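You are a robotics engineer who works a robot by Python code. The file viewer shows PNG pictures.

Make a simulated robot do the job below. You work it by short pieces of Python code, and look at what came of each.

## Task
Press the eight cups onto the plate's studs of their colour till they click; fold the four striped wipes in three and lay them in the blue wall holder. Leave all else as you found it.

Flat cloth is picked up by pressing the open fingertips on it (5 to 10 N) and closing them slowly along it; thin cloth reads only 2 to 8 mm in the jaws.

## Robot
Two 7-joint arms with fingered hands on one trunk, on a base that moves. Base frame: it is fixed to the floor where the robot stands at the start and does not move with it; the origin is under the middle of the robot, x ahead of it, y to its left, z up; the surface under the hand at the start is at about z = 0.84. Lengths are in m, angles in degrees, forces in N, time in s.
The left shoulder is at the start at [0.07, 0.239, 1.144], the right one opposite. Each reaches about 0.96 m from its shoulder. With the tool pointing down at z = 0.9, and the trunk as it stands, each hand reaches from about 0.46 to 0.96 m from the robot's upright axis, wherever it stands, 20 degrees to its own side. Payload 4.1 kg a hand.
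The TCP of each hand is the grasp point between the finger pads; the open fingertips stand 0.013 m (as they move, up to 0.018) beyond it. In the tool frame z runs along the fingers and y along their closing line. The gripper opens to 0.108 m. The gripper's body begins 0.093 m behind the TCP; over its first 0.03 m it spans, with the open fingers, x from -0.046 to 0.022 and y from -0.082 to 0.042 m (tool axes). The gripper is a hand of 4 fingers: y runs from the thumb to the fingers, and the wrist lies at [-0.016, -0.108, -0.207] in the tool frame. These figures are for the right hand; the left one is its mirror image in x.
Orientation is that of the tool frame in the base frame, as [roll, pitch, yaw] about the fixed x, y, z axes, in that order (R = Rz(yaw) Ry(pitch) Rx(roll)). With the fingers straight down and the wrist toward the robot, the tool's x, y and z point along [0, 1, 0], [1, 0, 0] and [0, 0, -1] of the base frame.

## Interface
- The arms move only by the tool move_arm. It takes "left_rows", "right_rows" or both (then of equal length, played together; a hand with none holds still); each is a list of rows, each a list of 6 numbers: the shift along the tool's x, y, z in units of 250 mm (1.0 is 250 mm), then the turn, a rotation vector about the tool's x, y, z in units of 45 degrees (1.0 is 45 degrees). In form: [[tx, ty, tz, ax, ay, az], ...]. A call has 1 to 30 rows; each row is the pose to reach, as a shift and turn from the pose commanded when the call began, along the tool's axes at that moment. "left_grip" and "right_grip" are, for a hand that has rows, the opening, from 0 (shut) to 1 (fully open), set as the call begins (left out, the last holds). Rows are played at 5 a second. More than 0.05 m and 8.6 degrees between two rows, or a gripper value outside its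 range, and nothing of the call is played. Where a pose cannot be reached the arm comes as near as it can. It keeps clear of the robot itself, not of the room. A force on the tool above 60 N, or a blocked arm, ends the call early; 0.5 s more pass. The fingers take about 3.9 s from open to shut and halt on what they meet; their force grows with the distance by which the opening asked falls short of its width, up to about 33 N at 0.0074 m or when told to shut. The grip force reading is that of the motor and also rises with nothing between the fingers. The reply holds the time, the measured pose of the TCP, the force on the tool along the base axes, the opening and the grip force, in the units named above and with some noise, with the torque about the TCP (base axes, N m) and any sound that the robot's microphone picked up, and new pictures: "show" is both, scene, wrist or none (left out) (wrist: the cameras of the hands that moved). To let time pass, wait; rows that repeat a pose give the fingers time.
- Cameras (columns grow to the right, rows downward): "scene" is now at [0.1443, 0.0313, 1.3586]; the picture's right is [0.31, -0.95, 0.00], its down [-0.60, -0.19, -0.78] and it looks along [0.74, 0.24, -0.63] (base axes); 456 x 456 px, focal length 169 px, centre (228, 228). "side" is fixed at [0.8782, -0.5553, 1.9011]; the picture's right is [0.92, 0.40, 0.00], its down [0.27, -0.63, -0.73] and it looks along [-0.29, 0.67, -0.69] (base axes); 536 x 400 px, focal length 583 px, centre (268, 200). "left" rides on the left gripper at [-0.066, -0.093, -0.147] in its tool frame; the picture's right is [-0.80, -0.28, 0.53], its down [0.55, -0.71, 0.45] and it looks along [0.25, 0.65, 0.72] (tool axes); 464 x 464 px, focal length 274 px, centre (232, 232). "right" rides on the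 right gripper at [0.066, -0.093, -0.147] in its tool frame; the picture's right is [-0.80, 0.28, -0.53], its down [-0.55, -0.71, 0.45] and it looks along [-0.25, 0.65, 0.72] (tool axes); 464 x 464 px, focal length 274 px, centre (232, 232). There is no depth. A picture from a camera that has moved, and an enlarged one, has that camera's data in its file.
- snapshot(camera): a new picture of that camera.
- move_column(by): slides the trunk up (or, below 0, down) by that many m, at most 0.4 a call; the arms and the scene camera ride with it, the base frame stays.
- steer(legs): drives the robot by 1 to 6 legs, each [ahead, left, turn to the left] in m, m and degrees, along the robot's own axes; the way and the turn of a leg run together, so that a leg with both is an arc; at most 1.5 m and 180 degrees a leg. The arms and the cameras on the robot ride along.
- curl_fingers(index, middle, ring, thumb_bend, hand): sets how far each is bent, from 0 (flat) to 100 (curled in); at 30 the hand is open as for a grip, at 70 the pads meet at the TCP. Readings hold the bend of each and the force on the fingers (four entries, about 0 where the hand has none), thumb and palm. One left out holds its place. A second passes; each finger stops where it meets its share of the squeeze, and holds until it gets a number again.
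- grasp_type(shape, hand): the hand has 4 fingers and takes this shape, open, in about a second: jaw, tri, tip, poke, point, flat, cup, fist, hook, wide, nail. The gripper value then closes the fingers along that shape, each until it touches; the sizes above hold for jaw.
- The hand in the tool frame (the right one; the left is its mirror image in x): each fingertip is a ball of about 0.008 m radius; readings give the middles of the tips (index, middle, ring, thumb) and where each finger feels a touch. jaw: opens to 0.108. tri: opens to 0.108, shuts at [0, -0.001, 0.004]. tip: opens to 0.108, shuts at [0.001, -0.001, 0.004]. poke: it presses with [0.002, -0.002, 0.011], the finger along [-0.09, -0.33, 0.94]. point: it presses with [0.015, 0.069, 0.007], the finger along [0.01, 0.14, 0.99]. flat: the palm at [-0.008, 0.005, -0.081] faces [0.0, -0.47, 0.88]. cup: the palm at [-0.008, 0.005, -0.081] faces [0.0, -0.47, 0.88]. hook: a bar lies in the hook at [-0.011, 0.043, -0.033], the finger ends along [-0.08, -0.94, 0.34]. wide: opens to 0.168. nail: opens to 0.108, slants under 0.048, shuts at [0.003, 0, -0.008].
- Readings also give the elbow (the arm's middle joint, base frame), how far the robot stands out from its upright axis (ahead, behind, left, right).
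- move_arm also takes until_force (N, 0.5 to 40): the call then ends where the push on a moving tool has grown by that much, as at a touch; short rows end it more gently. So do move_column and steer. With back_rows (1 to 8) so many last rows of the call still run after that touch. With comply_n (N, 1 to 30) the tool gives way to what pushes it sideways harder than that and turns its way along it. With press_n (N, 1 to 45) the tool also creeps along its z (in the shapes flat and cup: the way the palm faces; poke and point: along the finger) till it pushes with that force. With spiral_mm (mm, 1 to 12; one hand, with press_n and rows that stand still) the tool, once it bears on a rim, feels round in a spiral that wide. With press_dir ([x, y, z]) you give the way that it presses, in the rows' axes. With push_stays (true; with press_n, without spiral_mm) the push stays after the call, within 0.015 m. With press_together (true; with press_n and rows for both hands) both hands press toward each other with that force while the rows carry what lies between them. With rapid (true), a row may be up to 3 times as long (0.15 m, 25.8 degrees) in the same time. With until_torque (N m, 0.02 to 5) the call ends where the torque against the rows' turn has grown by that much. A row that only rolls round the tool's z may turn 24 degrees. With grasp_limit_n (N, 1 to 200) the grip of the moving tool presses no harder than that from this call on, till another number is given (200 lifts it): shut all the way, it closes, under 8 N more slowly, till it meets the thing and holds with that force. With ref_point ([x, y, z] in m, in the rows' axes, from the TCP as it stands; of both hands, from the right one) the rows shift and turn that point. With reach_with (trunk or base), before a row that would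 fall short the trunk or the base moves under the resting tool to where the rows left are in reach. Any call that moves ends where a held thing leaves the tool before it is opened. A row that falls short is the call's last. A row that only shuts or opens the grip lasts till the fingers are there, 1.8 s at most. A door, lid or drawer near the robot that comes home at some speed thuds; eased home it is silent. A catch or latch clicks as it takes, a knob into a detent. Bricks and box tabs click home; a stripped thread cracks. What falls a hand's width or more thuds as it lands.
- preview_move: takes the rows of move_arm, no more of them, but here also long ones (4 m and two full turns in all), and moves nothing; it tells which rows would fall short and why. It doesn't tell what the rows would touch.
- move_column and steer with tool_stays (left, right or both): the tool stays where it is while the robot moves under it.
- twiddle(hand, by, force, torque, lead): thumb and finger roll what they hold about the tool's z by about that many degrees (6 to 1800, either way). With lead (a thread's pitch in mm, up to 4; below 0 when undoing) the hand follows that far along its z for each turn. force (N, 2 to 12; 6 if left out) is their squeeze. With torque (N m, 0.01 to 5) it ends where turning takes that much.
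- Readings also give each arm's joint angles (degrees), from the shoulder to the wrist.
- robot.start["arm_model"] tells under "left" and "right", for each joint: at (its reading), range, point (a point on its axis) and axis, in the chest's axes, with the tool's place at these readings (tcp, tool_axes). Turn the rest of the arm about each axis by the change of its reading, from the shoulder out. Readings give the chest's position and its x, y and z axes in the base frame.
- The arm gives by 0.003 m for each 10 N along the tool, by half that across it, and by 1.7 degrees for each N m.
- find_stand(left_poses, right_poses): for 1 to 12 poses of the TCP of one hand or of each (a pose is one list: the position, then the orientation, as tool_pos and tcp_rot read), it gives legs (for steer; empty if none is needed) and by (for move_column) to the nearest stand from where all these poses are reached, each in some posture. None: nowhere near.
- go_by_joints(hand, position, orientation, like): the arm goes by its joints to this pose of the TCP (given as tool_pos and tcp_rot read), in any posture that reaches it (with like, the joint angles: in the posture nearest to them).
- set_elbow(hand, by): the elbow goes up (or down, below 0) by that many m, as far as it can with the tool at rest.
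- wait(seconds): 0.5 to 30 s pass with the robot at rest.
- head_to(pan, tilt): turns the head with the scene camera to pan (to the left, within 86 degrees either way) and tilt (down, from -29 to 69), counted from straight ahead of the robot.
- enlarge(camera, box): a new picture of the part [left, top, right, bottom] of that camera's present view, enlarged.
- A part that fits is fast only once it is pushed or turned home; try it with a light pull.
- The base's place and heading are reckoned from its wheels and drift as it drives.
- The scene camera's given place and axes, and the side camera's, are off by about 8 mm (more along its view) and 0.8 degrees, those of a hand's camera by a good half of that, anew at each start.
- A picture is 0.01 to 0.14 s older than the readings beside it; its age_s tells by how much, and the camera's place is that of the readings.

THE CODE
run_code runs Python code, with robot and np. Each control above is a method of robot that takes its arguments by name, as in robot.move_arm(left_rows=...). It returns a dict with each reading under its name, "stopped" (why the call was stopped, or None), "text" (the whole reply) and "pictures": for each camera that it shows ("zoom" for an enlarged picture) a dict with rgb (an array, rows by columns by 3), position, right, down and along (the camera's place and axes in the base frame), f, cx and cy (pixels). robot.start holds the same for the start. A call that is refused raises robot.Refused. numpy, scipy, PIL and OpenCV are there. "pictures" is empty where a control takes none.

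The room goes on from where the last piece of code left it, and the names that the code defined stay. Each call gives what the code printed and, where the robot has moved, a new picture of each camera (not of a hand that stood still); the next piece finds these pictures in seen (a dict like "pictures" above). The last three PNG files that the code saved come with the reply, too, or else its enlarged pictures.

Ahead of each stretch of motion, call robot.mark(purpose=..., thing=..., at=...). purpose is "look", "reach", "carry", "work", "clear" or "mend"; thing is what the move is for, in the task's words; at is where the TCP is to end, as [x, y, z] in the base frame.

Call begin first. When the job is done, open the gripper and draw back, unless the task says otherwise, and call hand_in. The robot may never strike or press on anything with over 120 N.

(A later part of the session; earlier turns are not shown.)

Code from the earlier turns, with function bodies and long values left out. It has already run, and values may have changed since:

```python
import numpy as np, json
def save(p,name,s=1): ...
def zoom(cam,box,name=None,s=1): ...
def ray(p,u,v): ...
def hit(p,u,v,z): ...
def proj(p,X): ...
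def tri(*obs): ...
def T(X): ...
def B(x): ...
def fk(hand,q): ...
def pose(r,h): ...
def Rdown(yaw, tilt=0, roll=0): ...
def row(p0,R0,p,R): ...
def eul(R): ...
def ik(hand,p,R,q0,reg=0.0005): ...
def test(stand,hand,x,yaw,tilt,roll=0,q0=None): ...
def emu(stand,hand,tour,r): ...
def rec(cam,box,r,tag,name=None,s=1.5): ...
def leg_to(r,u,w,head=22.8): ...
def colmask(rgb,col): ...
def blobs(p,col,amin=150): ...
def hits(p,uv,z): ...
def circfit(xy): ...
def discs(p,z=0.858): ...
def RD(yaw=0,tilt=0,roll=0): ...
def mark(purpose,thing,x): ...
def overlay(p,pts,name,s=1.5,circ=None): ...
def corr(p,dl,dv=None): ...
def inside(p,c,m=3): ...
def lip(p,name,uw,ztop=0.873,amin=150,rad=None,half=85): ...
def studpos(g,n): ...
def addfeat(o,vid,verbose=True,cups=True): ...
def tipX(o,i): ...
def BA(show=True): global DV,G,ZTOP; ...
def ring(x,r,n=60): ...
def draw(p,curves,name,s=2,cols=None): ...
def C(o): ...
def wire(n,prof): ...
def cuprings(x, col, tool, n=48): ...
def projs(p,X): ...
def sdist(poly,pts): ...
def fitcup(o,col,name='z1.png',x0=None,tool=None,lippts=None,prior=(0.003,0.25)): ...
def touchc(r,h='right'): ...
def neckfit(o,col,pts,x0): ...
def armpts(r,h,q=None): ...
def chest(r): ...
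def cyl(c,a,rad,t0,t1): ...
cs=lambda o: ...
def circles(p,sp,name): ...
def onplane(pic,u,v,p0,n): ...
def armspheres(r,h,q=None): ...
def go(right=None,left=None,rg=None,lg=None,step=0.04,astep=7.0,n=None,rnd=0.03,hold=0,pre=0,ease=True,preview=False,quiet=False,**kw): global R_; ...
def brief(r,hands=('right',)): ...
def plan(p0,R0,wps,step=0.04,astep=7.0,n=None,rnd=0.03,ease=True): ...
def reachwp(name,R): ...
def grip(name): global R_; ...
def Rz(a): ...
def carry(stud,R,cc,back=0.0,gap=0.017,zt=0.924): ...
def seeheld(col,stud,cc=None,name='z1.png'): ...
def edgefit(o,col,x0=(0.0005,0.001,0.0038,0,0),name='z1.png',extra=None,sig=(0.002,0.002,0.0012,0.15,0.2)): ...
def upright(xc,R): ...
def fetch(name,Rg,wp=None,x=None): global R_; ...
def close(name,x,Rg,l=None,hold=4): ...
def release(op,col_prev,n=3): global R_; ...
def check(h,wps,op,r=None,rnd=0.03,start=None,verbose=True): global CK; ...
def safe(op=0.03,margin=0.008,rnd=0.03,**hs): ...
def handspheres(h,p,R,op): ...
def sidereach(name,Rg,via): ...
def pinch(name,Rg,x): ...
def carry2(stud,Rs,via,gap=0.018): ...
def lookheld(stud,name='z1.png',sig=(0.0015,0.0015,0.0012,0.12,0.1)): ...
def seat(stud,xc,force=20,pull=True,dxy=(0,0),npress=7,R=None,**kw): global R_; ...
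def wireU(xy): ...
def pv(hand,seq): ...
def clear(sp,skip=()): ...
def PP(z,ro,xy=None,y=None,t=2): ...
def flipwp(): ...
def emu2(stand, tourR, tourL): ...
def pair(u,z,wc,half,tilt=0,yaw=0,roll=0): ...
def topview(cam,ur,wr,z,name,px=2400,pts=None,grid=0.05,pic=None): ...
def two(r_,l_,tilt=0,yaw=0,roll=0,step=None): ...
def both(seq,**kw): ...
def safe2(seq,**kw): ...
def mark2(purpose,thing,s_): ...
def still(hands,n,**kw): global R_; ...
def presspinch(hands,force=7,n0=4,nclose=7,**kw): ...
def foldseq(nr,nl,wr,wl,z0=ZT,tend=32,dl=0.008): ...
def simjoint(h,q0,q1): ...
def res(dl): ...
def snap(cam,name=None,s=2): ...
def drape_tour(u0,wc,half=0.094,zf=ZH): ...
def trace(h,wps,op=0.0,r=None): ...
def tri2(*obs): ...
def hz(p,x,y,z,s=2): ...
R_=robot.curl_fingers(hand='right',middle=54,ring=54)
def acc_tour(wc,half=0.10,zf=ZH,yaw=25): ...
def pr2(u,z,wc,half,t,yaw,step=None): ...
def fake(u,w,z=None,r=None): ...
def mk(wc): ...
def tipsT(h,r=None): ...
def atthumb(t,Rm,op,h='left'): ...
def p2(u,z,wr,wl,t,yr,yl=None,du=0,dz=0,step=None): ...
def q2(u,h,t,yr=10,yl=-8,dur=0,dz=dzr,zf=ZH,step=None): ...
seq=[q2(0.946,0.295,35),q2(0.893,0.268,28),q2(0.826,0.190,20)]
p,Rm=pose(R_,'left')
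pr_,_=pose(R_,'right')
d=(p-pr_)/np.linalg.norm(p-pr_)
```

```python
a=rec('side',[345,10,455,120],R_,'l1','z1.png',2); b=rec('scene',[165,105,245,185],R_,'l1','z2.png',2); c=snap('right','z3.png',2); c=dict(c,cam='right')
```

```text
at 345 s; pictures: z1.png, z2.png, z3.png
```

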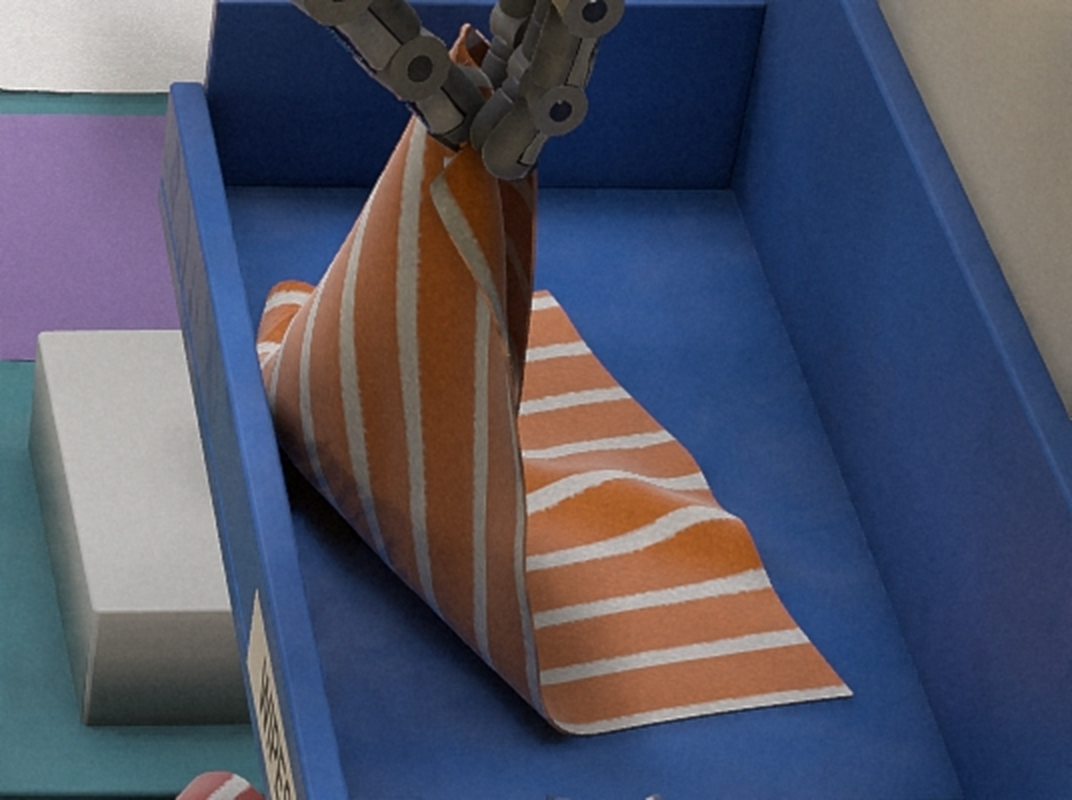

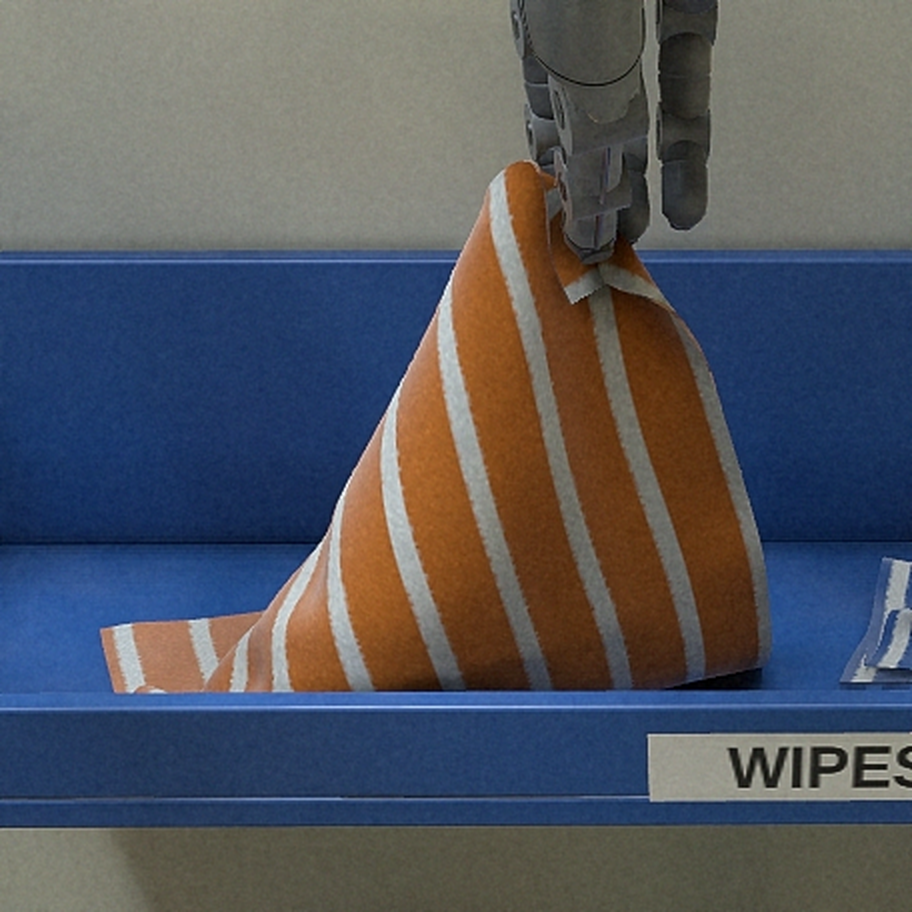

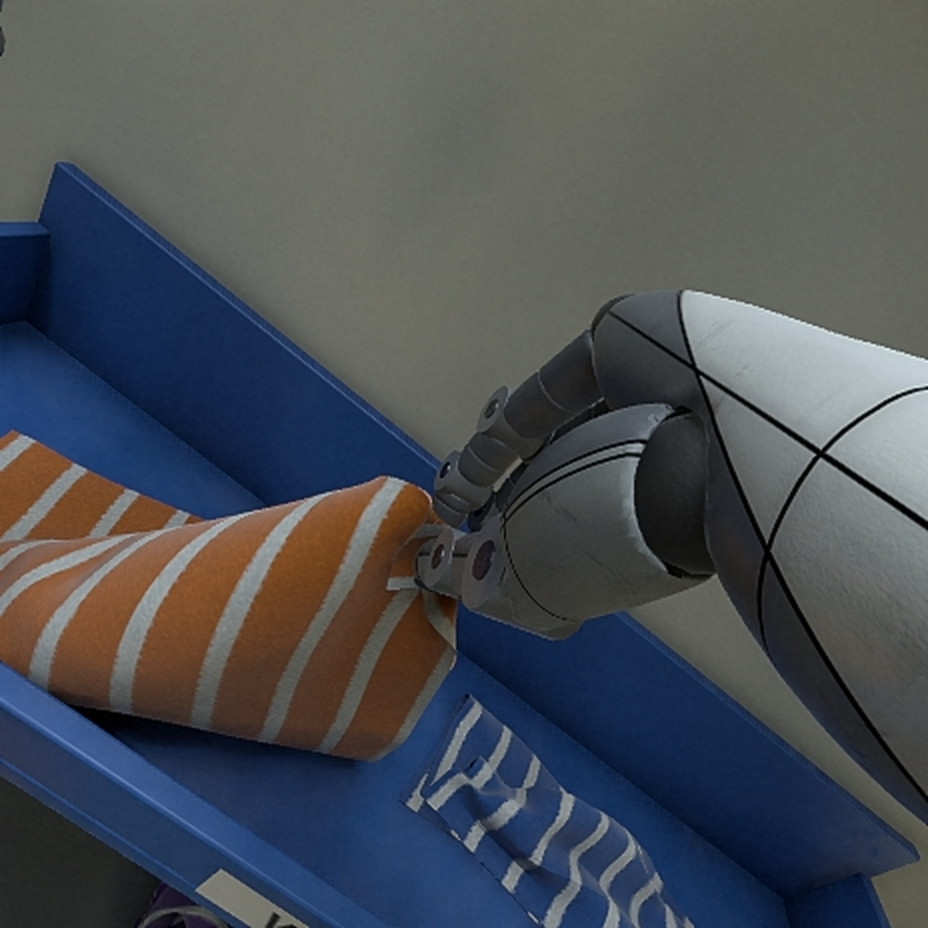

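```python
def RZY(z,y):
    z=B(np.array(z,float)); z/=np.linalg.norm(z); y=B(np.array(y,float)); y-=z*(y@z); y/=np.linalg.norm(y); return np.c_[np.cross(y,z),y,z]
wR=[(B([0.825,0.27,1.47]),RD(15,18)),(B([0.78,0.27,1.56]),RD(20,14)),(B([0.65,0.25,1.53]),RD(30,8))]
wL=[(B([0.76,0.50,1.37]),RD(-8,20,-20)),(B([0.62,0.46,1.32]),RZY([0.25,-0.85,-0.45],[1,0.2,0]))]
print(T(RD(0,0,-60)).round(2) if False else '',T(wL[-1][1][:,0]).round(2))
print(safe(op=0.05,right=wR,left=wL))
```

```text
[-0.09  0.45 -0.89]
right arm (0.2484, 'wall', [0.824, 0.267, 1.459]) hand (0.1189, 'wall', [0.825, 0.264, 1.439]) ikerr 0.0 q [ 109.   39.  -47.   71.  -99.   88. -152.]
left arm (0.2506, 'holder L', [0.81, 0.468, 1.365]) hand (0.1071, 'holder L', [0.706, 0.484, 1.351]) ikerr 0.0 q [ 23.  57.   3. 134.  62. -63.  90.]
True
at 347 s; pictures: scene, side
```

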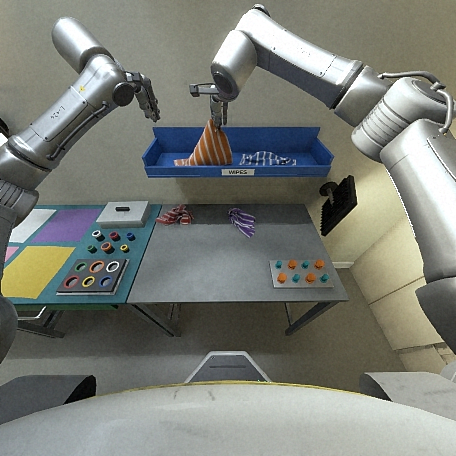

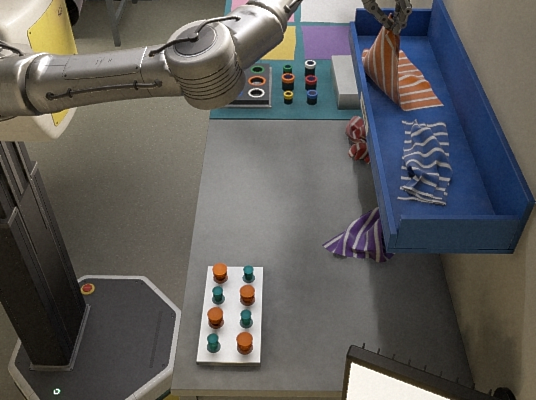

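```python
mark('mend','orange striped wipe',T(wR[-1][0]))
go(right=wR,left=wL,lg=0.5,step=0.035,rnd=0.05,grasp_limit_n=15)
a=snap('side','z1.png',2); b=rec('scene',[130,20,290,200],R_,'l1','z2.png',2); c=dict(snap('left','z3.png',2),cam='left')
```

```text
t=350.8 stopped=None
 right: T=[0.6501 0.2495 1.5291] y=[0.854 0.5   0.143] z=[ 0.126  0.067 -0.99 ] F=[ 1.1 -0.7 -0.9] open=0.0 gf=15.5 ff=[0.0, 0.1, 0.0, 0.0, 0.0, 0.0] q=[ 109.   40.  -47.   72.  -99.   88. -152.]
 left: T=[0.6202 0.4609 1.3205] y=[0.964 0.264 0.033] z=[ 0.25  -0.853 -0.457] F=[ 1.1  2.3 -2.1] open=0.0524 gf=0.0 ff=[0.1, 0.0, 0.1, 0.1, 0.1, 0.0] q=[ 23.  60.   1. 135.  63. -60.  92.]
at 354 s; pictures: scene, right, left, side, z1.png, z2.png, z3.png
```

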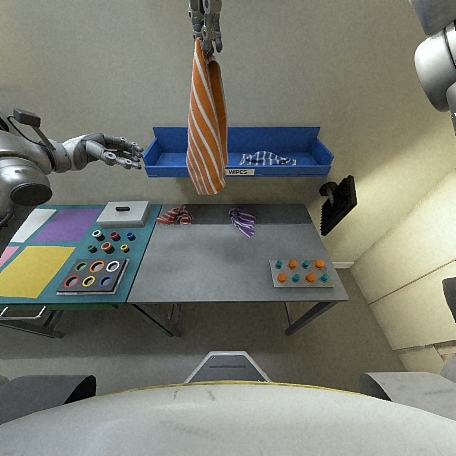

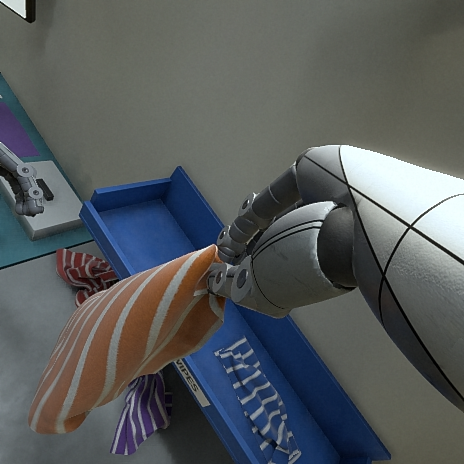

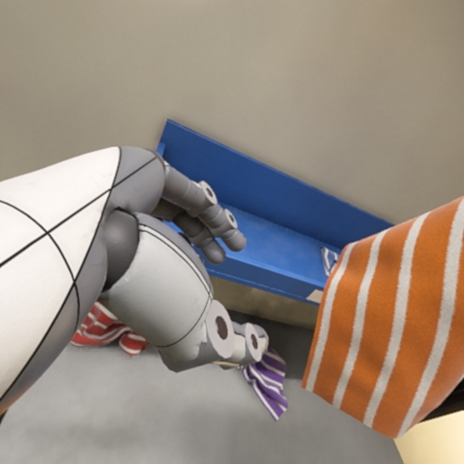

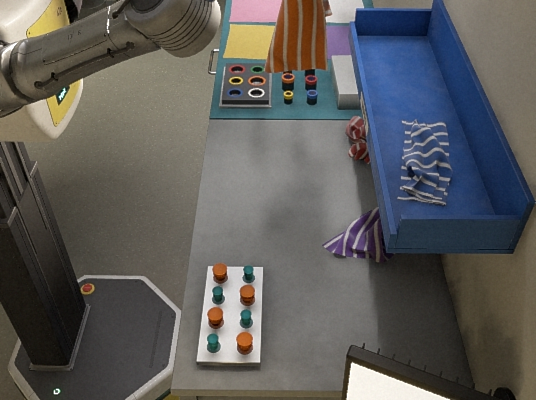

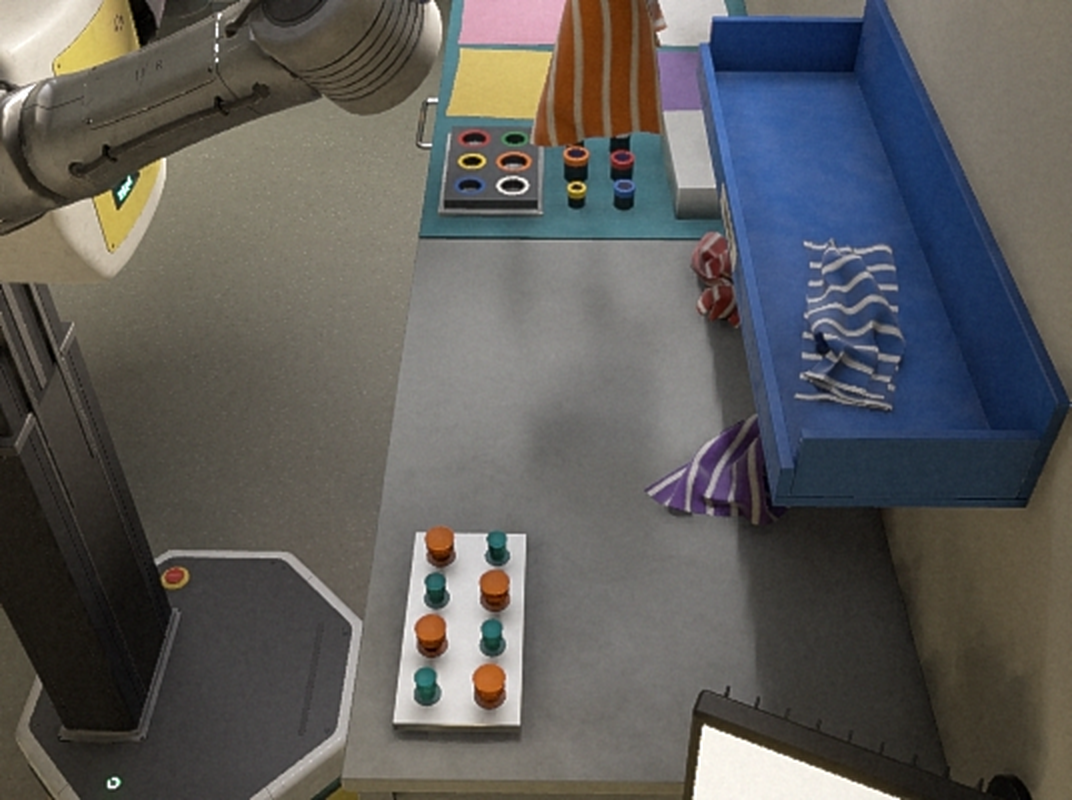

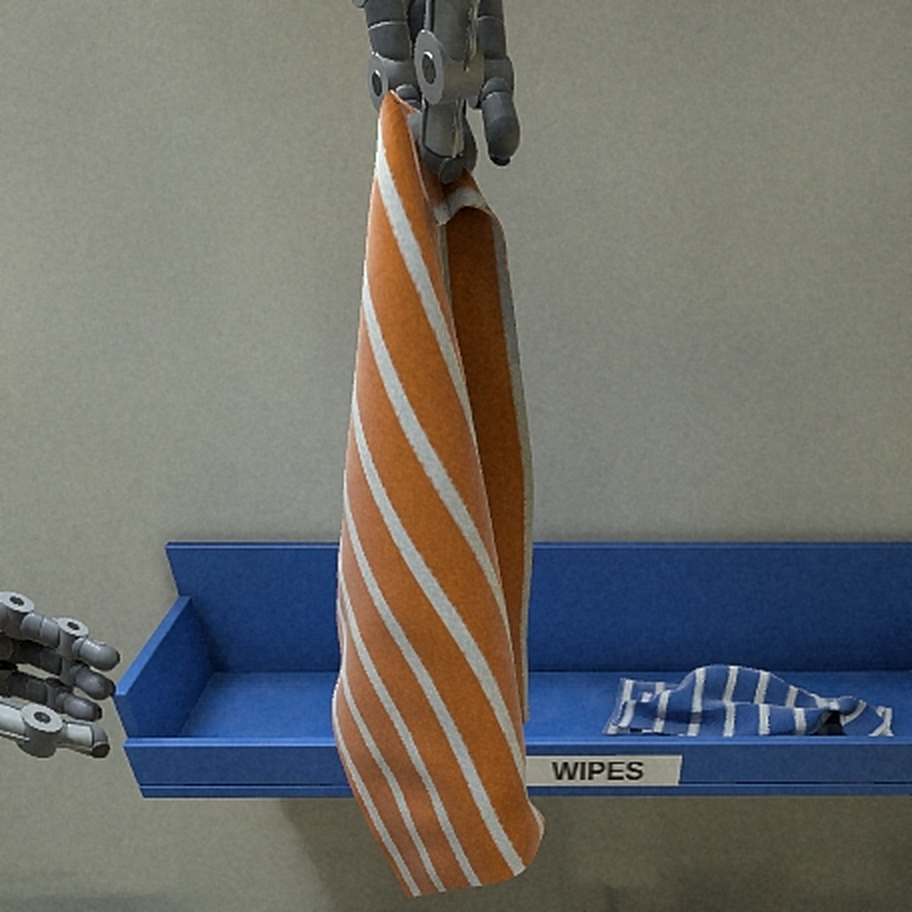

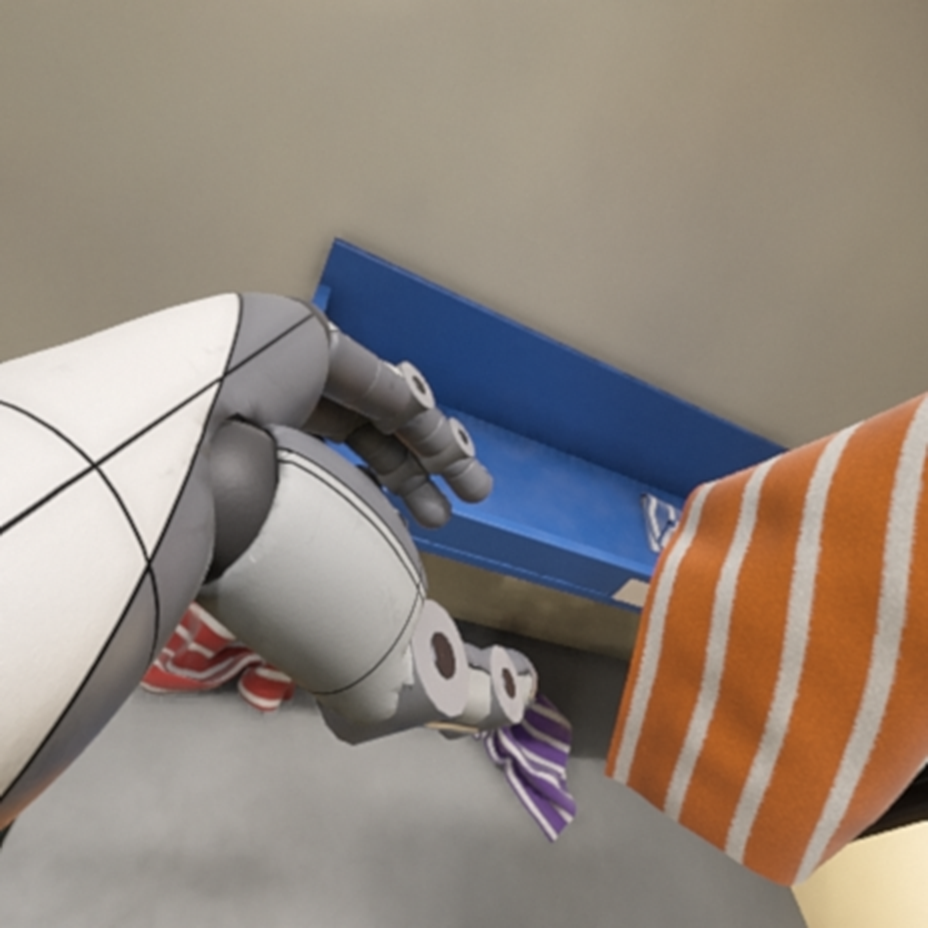

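```python
a=rec('side',[250,0,360,82],R_,'l1','z1.png',2); d=rec('right',[20,220,260,460],R_,'l1','z2.png',2); c=rec('left',[280,180,464,450],R_,'l1','z3.png',2)
```

```text
at 354 s; pictures: z1.png, z2.png, z3.png
```

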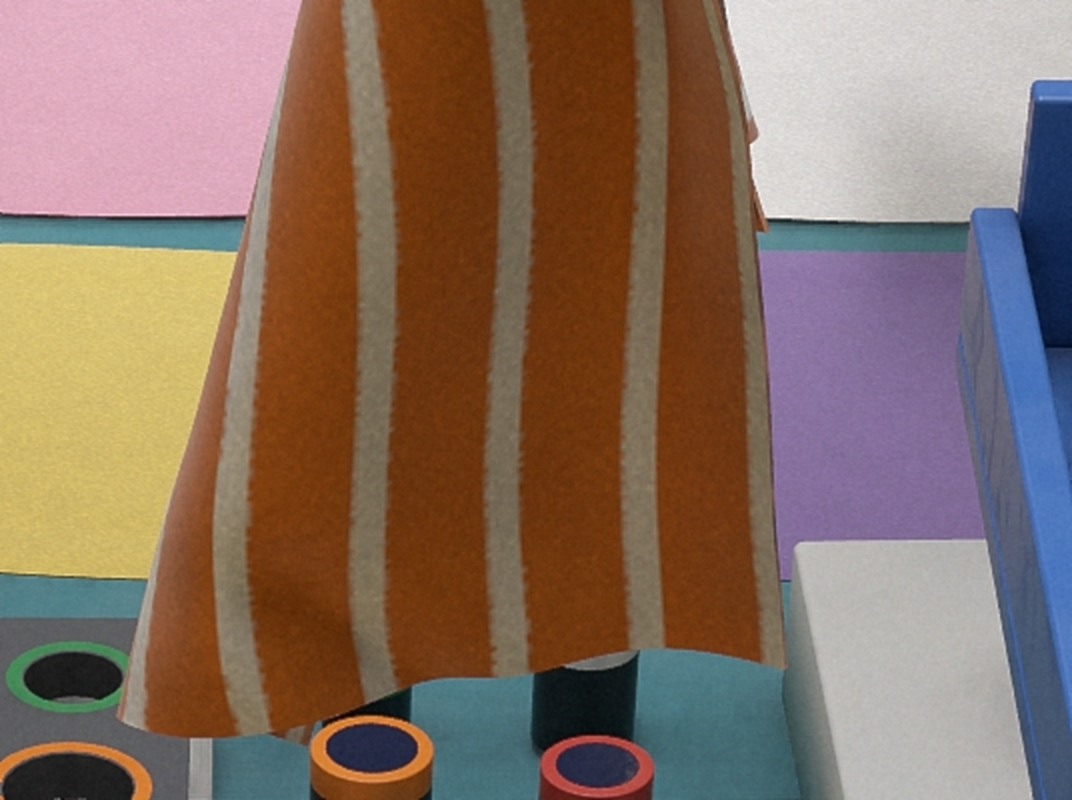

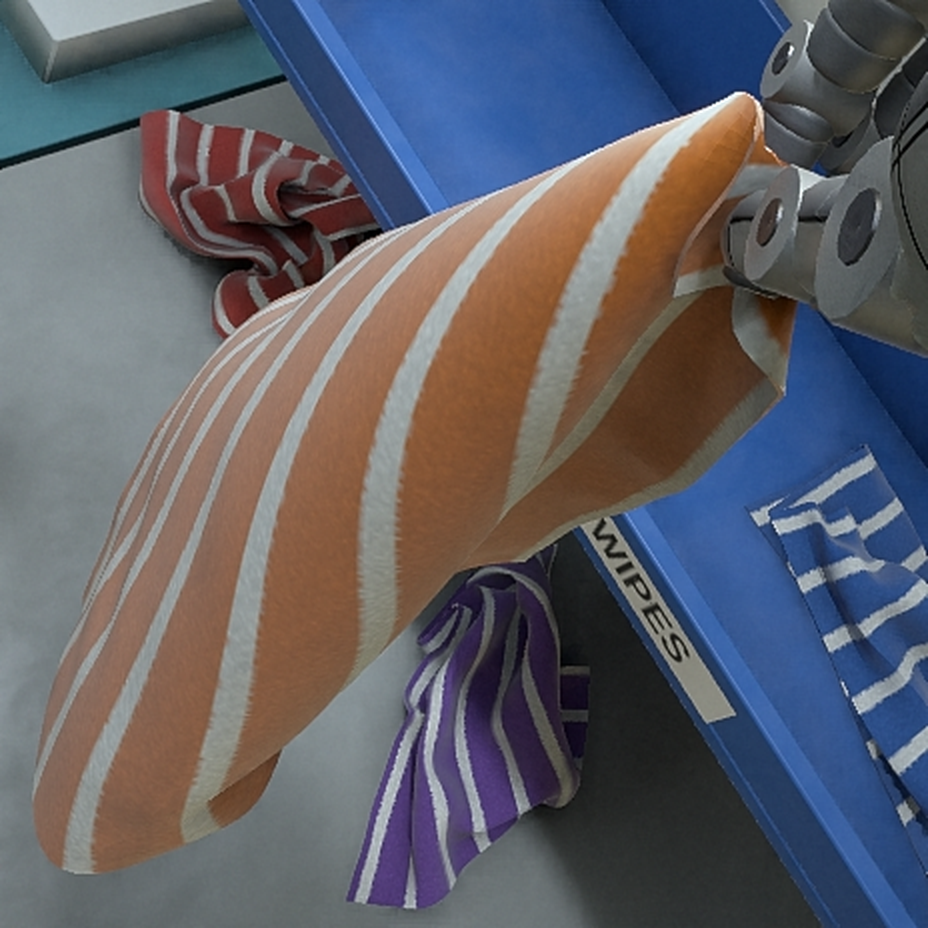

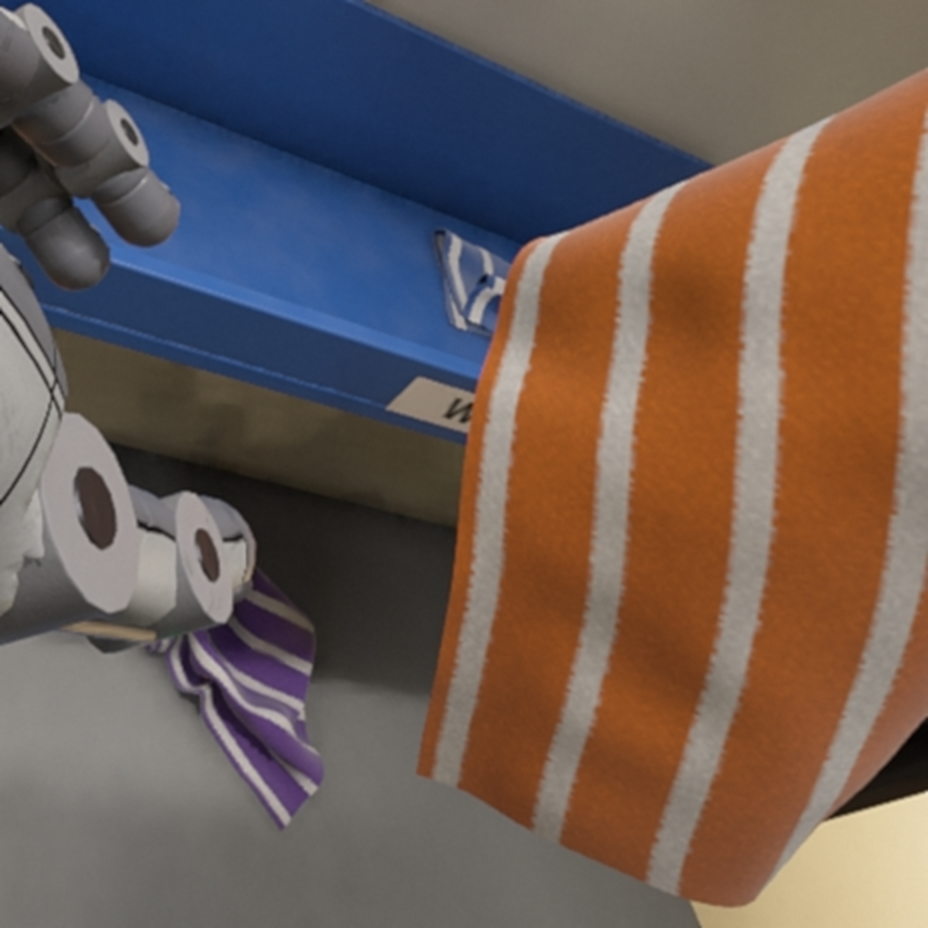

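```python
for P,yw,tl in [([0.62,0.22,1.45],-120,-20),([0.62,0.22,1.45],-140,-25),([0.62,0.2,1.40],-140,-25),([0.65,0.2,1.45],-140,-30),([0.62,0.22,1.50],-130,-35)]:
    w=[(B((np.array(P)+[0.65,0.25,1.53])/2),RD((30+yw)/2,(8+tl)/2)),(B(P),RD(yw,tl))]
    print(P,yw,tl,pv('right',w)); check('right',w,0.0)
```

```text
[0.62, 0.22, 1.45] -120 -20 every row is in reach
right arm (0.2844, 'wall', [0.62, 0.22, 1.45]) hand (0.2738, 'wall', [0.62, 0.22, 1.45]) ikerr 0.0 q [ 132.   29. -111.   51.  -44.  113.  -21.]
[0.62, 0.22, 1.45] -140 -25 every row is in reach
right arm (0.2854, 'wall', [0.62, 0.22, 1.45]) hand (0.2799, 'holder lip', [0.62, 0.22, 1.45]) ikerr 0.0 q [ 130.   32. -107.   54.  -41.  109.    2.]
[0.62, 0.2, 1.4] -140 -25 every row is in reach
right arm (0.2803, 'wall', [0.62, 0.2, 1.4]) hand (0.2405, 'holder lip', [0.62, 0.2, 1.4]) ikerr 0.0 q [122.  36. -96.  63. -51. 107.   9.]
[0.65, 0.2, 1.45] -140 -30 every row is in reach
right arm (0.271, 'wall', [0.65, 0.2, 1.45]) hand (0.2628, 'wall', [0.65, 0.208, 1.463]) ikerr 0.0 q [125.  35. -97.  53. -51. 108.   2.]
[0.62, 0.22, 1.5] -130 -35 every row is in reach
right arm (0.3116, 'wall', [0.62, 0.22, 1.5]) hand (0.2916, 'wall', [0.626, 0.226, 1.506]) ikerr 0.0 q [129.  37. -94.  57. -50. 107.  -4.]
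at 354 s; pictures: scene, side
```

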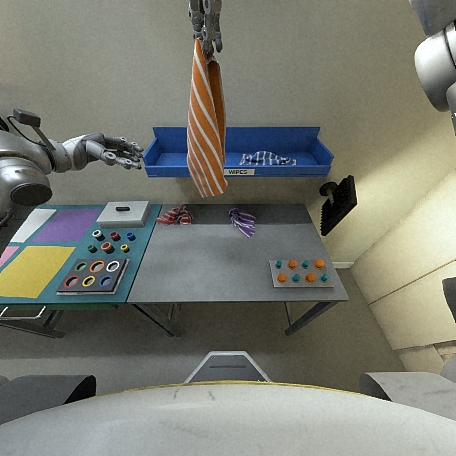

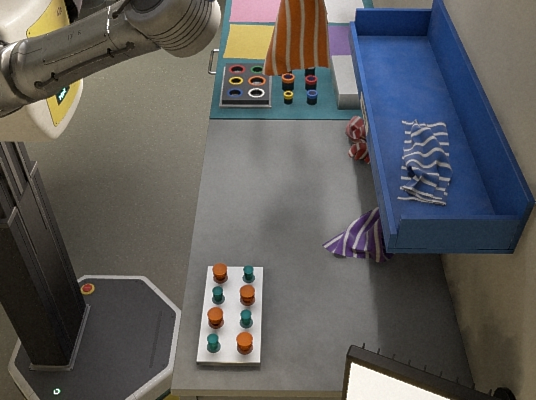

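```python
P=[0.63,0.22,1.47]; yw,tl=-140,-28
w=[(B((np.array(P)+[0.65,0.25,1.53])/2),RD((30+yw)/2,(8+tl)/2)),(B(P),RD(yw,tl))]
if safe(op=0.0,right=w):
    mark('mend','orange striped wipe',P)
    go(right=w,astep=7.5)
    a=rec('side',[200,0,400,150],R_,'l1','z1.png',2); b=rec('scene',[150,50,300,220],R_,'l1','z2.png',2); c=dict(snap('left','z3.png',2),cam='left')
```

```text
right arm (0.286, 'wall', [0.63, 0.22, 1.47]) hand (0.2767, 'wall', [0.633, 0.225, 1.48]) ikerr 0.0 q [ 131.   32. -106.   52.  -42.  109.    1.]
t=360.6 stopped=None
 right: T=[0.6294 0.2192 1.47  ] y=[-0.675 -0.568 -0.471] z=[ 0.358  0.306 -0.882] F=[ 1.3 -1.  -0.2] open=0.0 gf=14.2 ff=[0.0, 0.0, 0.0, 0.0, 0.0, 0.0] q=[ 134.   33. -112.   54.  -37.  106.   -1.]
at 363 s; pictures: scene, right, side, z1.png, z2.png, z3.png
```

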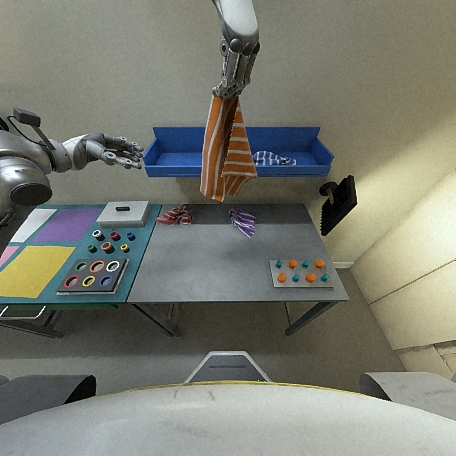

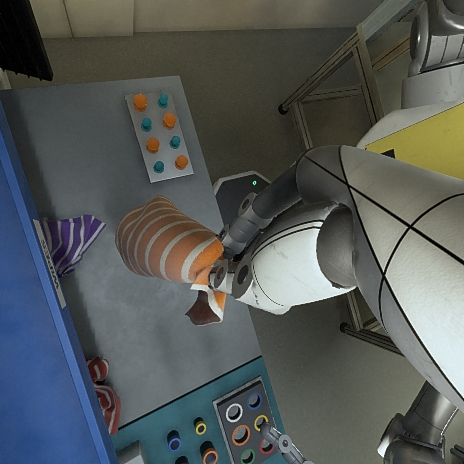

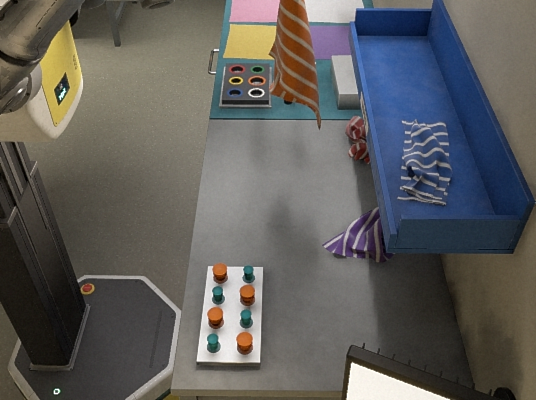

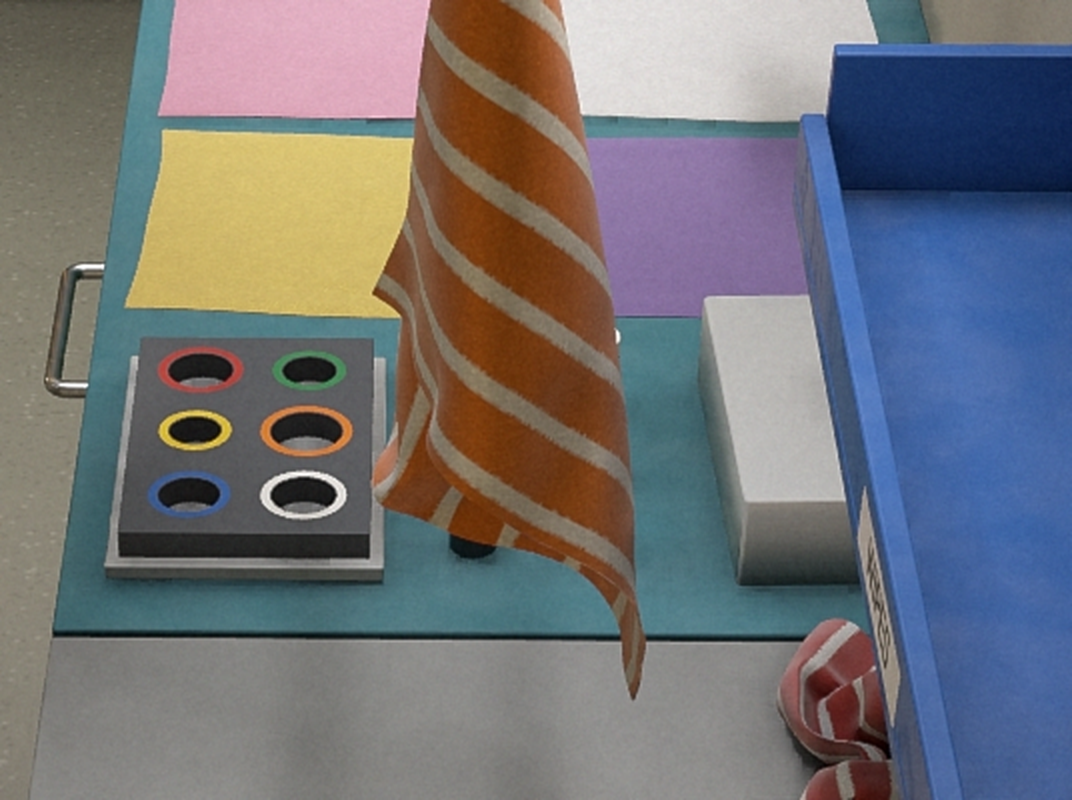

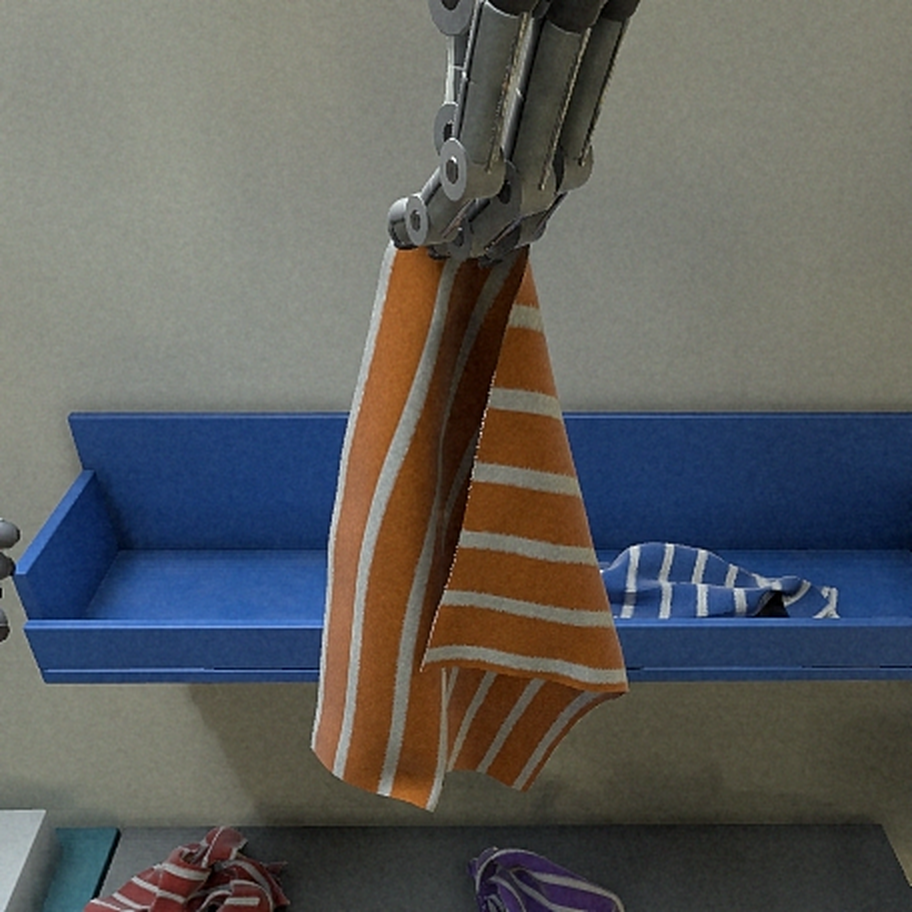

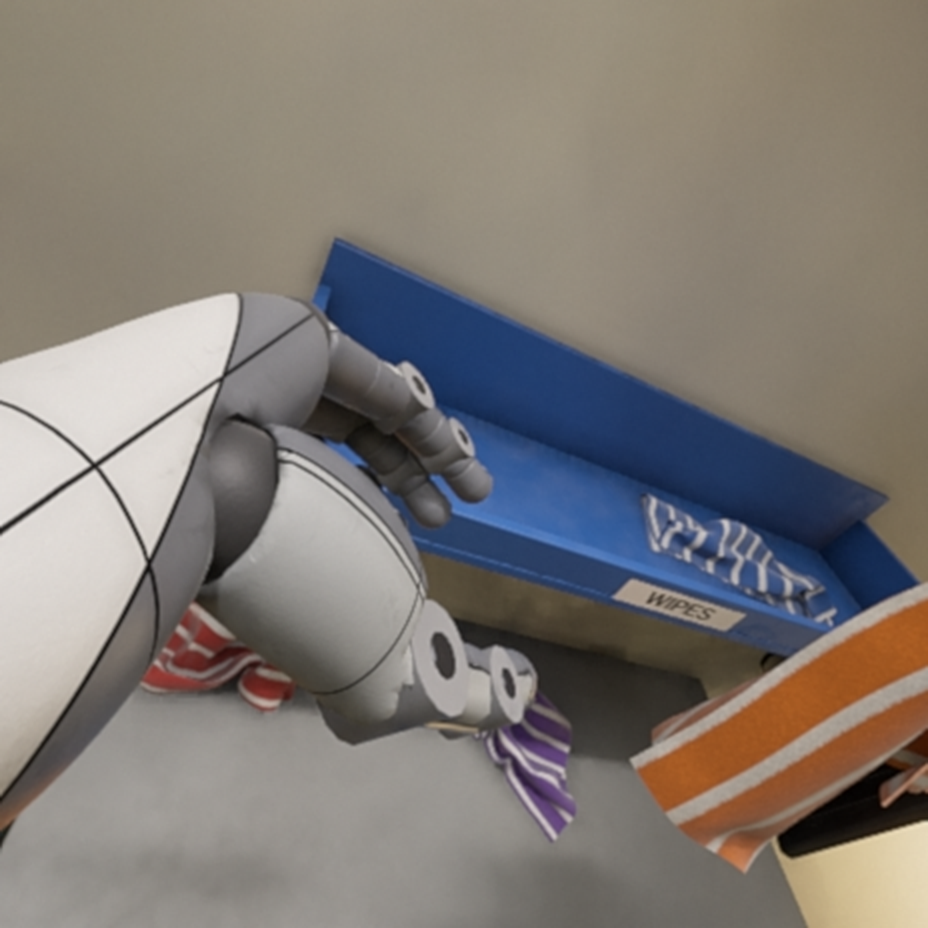

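```python
print('B',tri2((a,373,292,2),(b,421,670,2),(c,880,803,2)))
print('bulge',tri2((a,375,490,2),(b,433,811,2),(c,745,871,2)))
print('D',tri2((b,312,748,2),(c,631,762,2)))
print('Bfold',tri2((a,428,445,2),(b,628,690,2)))
a=rec('side',[255,20,315,110],R_,'l1','z1.png',2); b=rec('scene',[195,130,265,200],R_,'l1','z2.png',2); c=rec('left',[330,320,464,454],R_,'l1','z3.png',2)
```

```text
B (array([0.586, 0.238, 1.285]), [0.0043, 0.0037, 0.0021])
bulge (array([0.585, 0.234, 1.195]), [0.0021, 0.0013, 0.0011])
D (array([0.626, 0.309, 1.212]), [0.0008, 0.0008])
Bfold (array([0.601, 0.129, 1.275]), [0.0064, 0.0064])
at 363 s; pictures: z1.png, z2.png, z3.png
```

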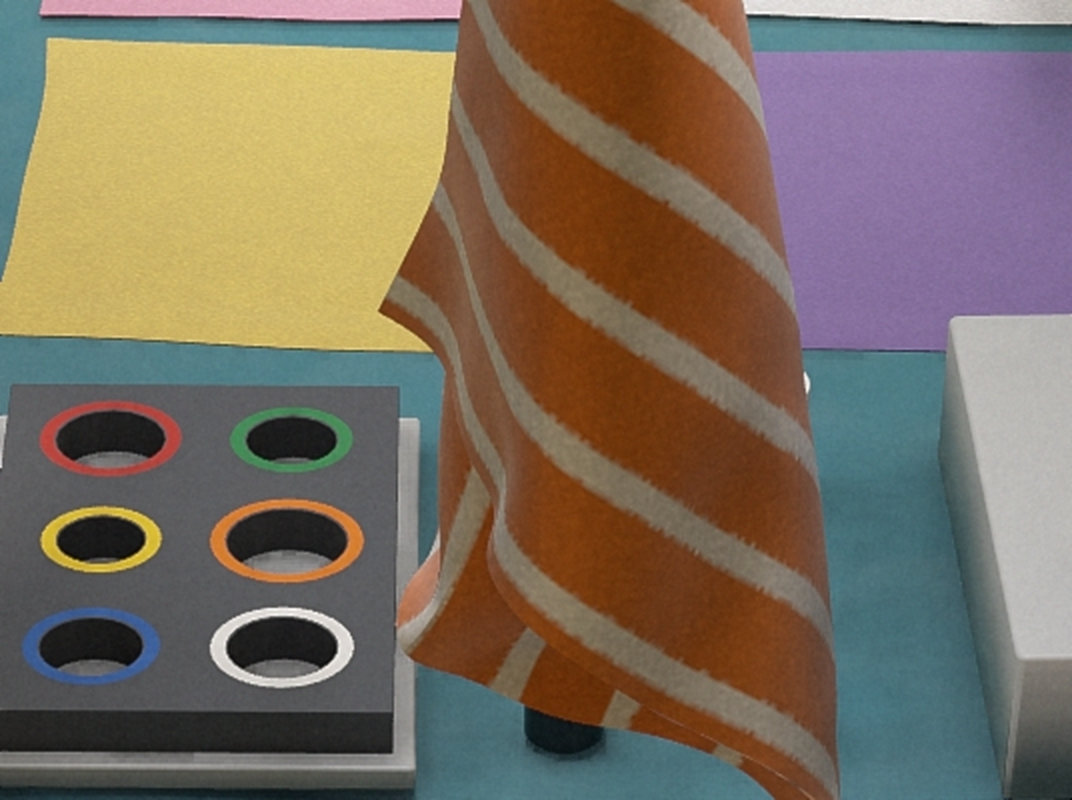

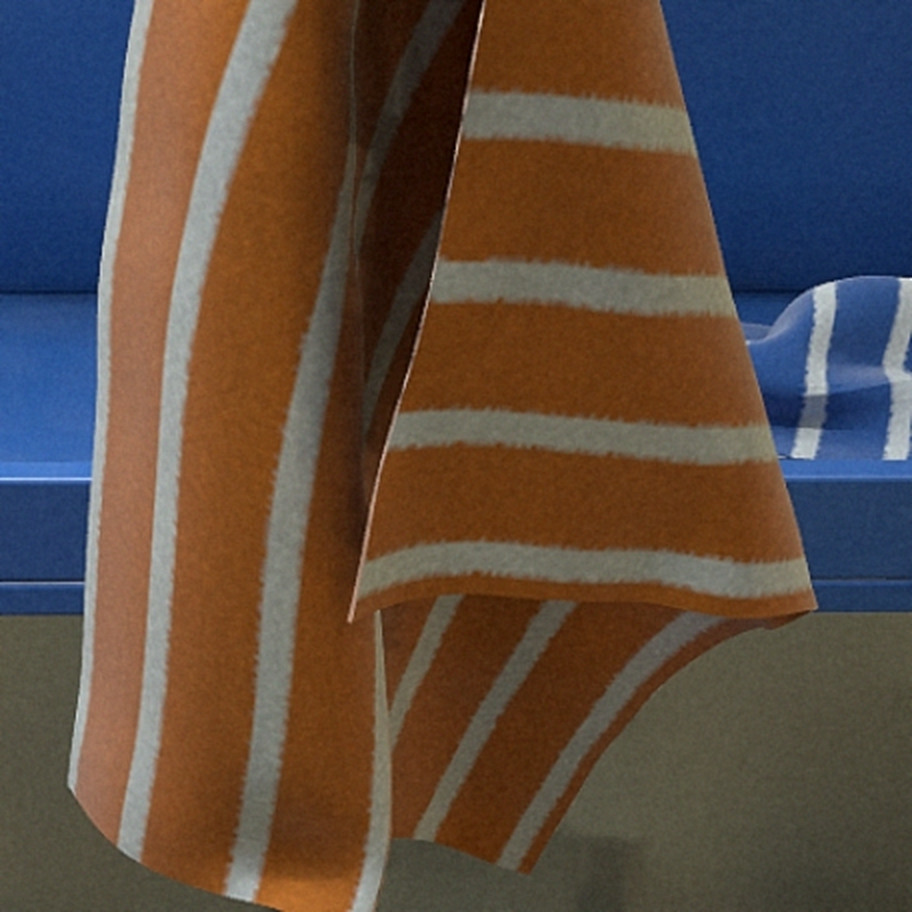

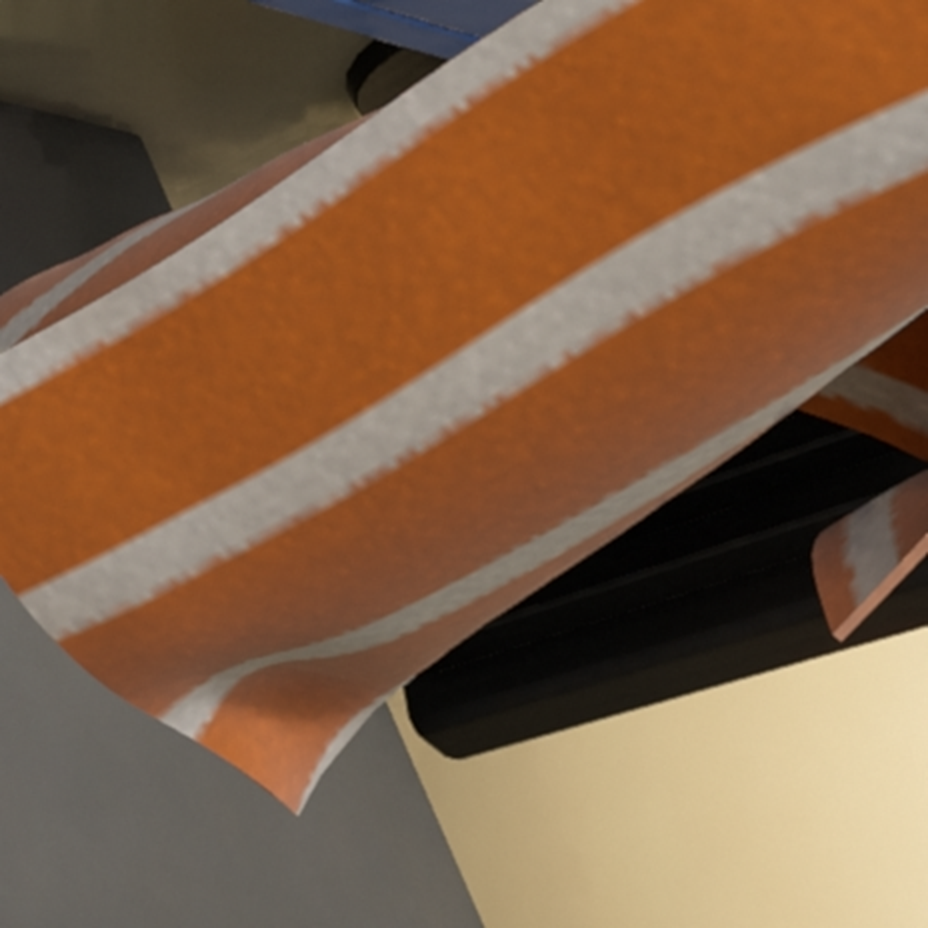

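```python
Bc,e=tri2((a,379,311,2),(b,348,623,2),(c,843,641,2)); print('B',Bc,e)
print('B2',tri2((b,348,623,2),(c,843,641,2)),tri2((a,379,311,2),(b,348,623,2)))
S2,e=tri2((a,436,195,2),(b,393,432,2)); print('S2',S2,e)
print('S1',tri2((a,393,288,2),(b,362,578,2),(c,880,595,2)))
print('edge',tri2((a,440,365,2),(b,440,597,2)),tri2((a,460,440,2),(b,600,603,2)))
```

```text
B [0.579 0.23  1.285] [0.0012, 0.0011, 0.0011]
B2 (array([0.58 , 0.229, 1.284]), [0.0003, 0.0003]) (array([0.578, 0.229, 1.286]), [0.0007, 0.0007])
S2 [0.592 0.219 1.321] [0.0004, 0.0004]
S1 (array([0.583, 0.227, 1.292]), [0.0014, 0.0017, 0.002])
edge (array([0.593, 0.209, 1.283]), [0.0007, 0.0007]) (array([0.597, 0.175, 1.282]), [0.0029, 0.0029])
at 363 s; pictures: none, as the robot has not moved
```

```python
def RZX(z,x):
    z=B(np.array(z,float)); z/=np.linalg.norm(z); x=B(np.array(x,float)); x-=z*(x@z); x/=np.linalg.norm(x); return np.c_[x,np.cross(z,x),z]
Rg=RZX([0.58,-0.79,-0.22],[-0.2,0.15,-0.97]); zt=T(Rg[:,2]); print(T(Rg[:,1]))
G=np.array([0.591,0.213,1.301])
w=[(B([0.555,0.35,1.32]),Rg),(B(G-0.05*zt),Rg,0.025)]
if safe(op=0.035,left=w+[(B(G),Rg)]):
    mark('mend','orange striped wipe',G)
    go(left=w,lg=0.33,step=0.035)
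    a=rec('side',[240,20,300,110],R_,'l1','z1.png',2); b=rec('scene',[180,120,260,200],R_,'l1','z2.png',2); c=rec('left',[180,160,400,380],R_,'l1','z3.png',2)
```

```text
[ 0.7946  0.603  -0.0706]
left arm (0.1609, 'table', [0.56, 0.282, 1.314]) hand (0.1572, 'holder L', [0.61, 0.444, 1.321]) ikerr 0.0398 q [ 25. -21. -24. 136. -23. -87.  85.]
NOT SAFE 0.1572 left hand would fall short: row 3, 4, 5, 6, 7, 8, 9, 10, 11 (row 3: joint 4, 7 at its end (1 is at the shoulder); short by 0.007 m and 1.0 degrees; another posture of the arm reaches the last pose; with reach_with the robot looks for a place from which the rows are in reach)
at 363 s; pictures: scene, side
```

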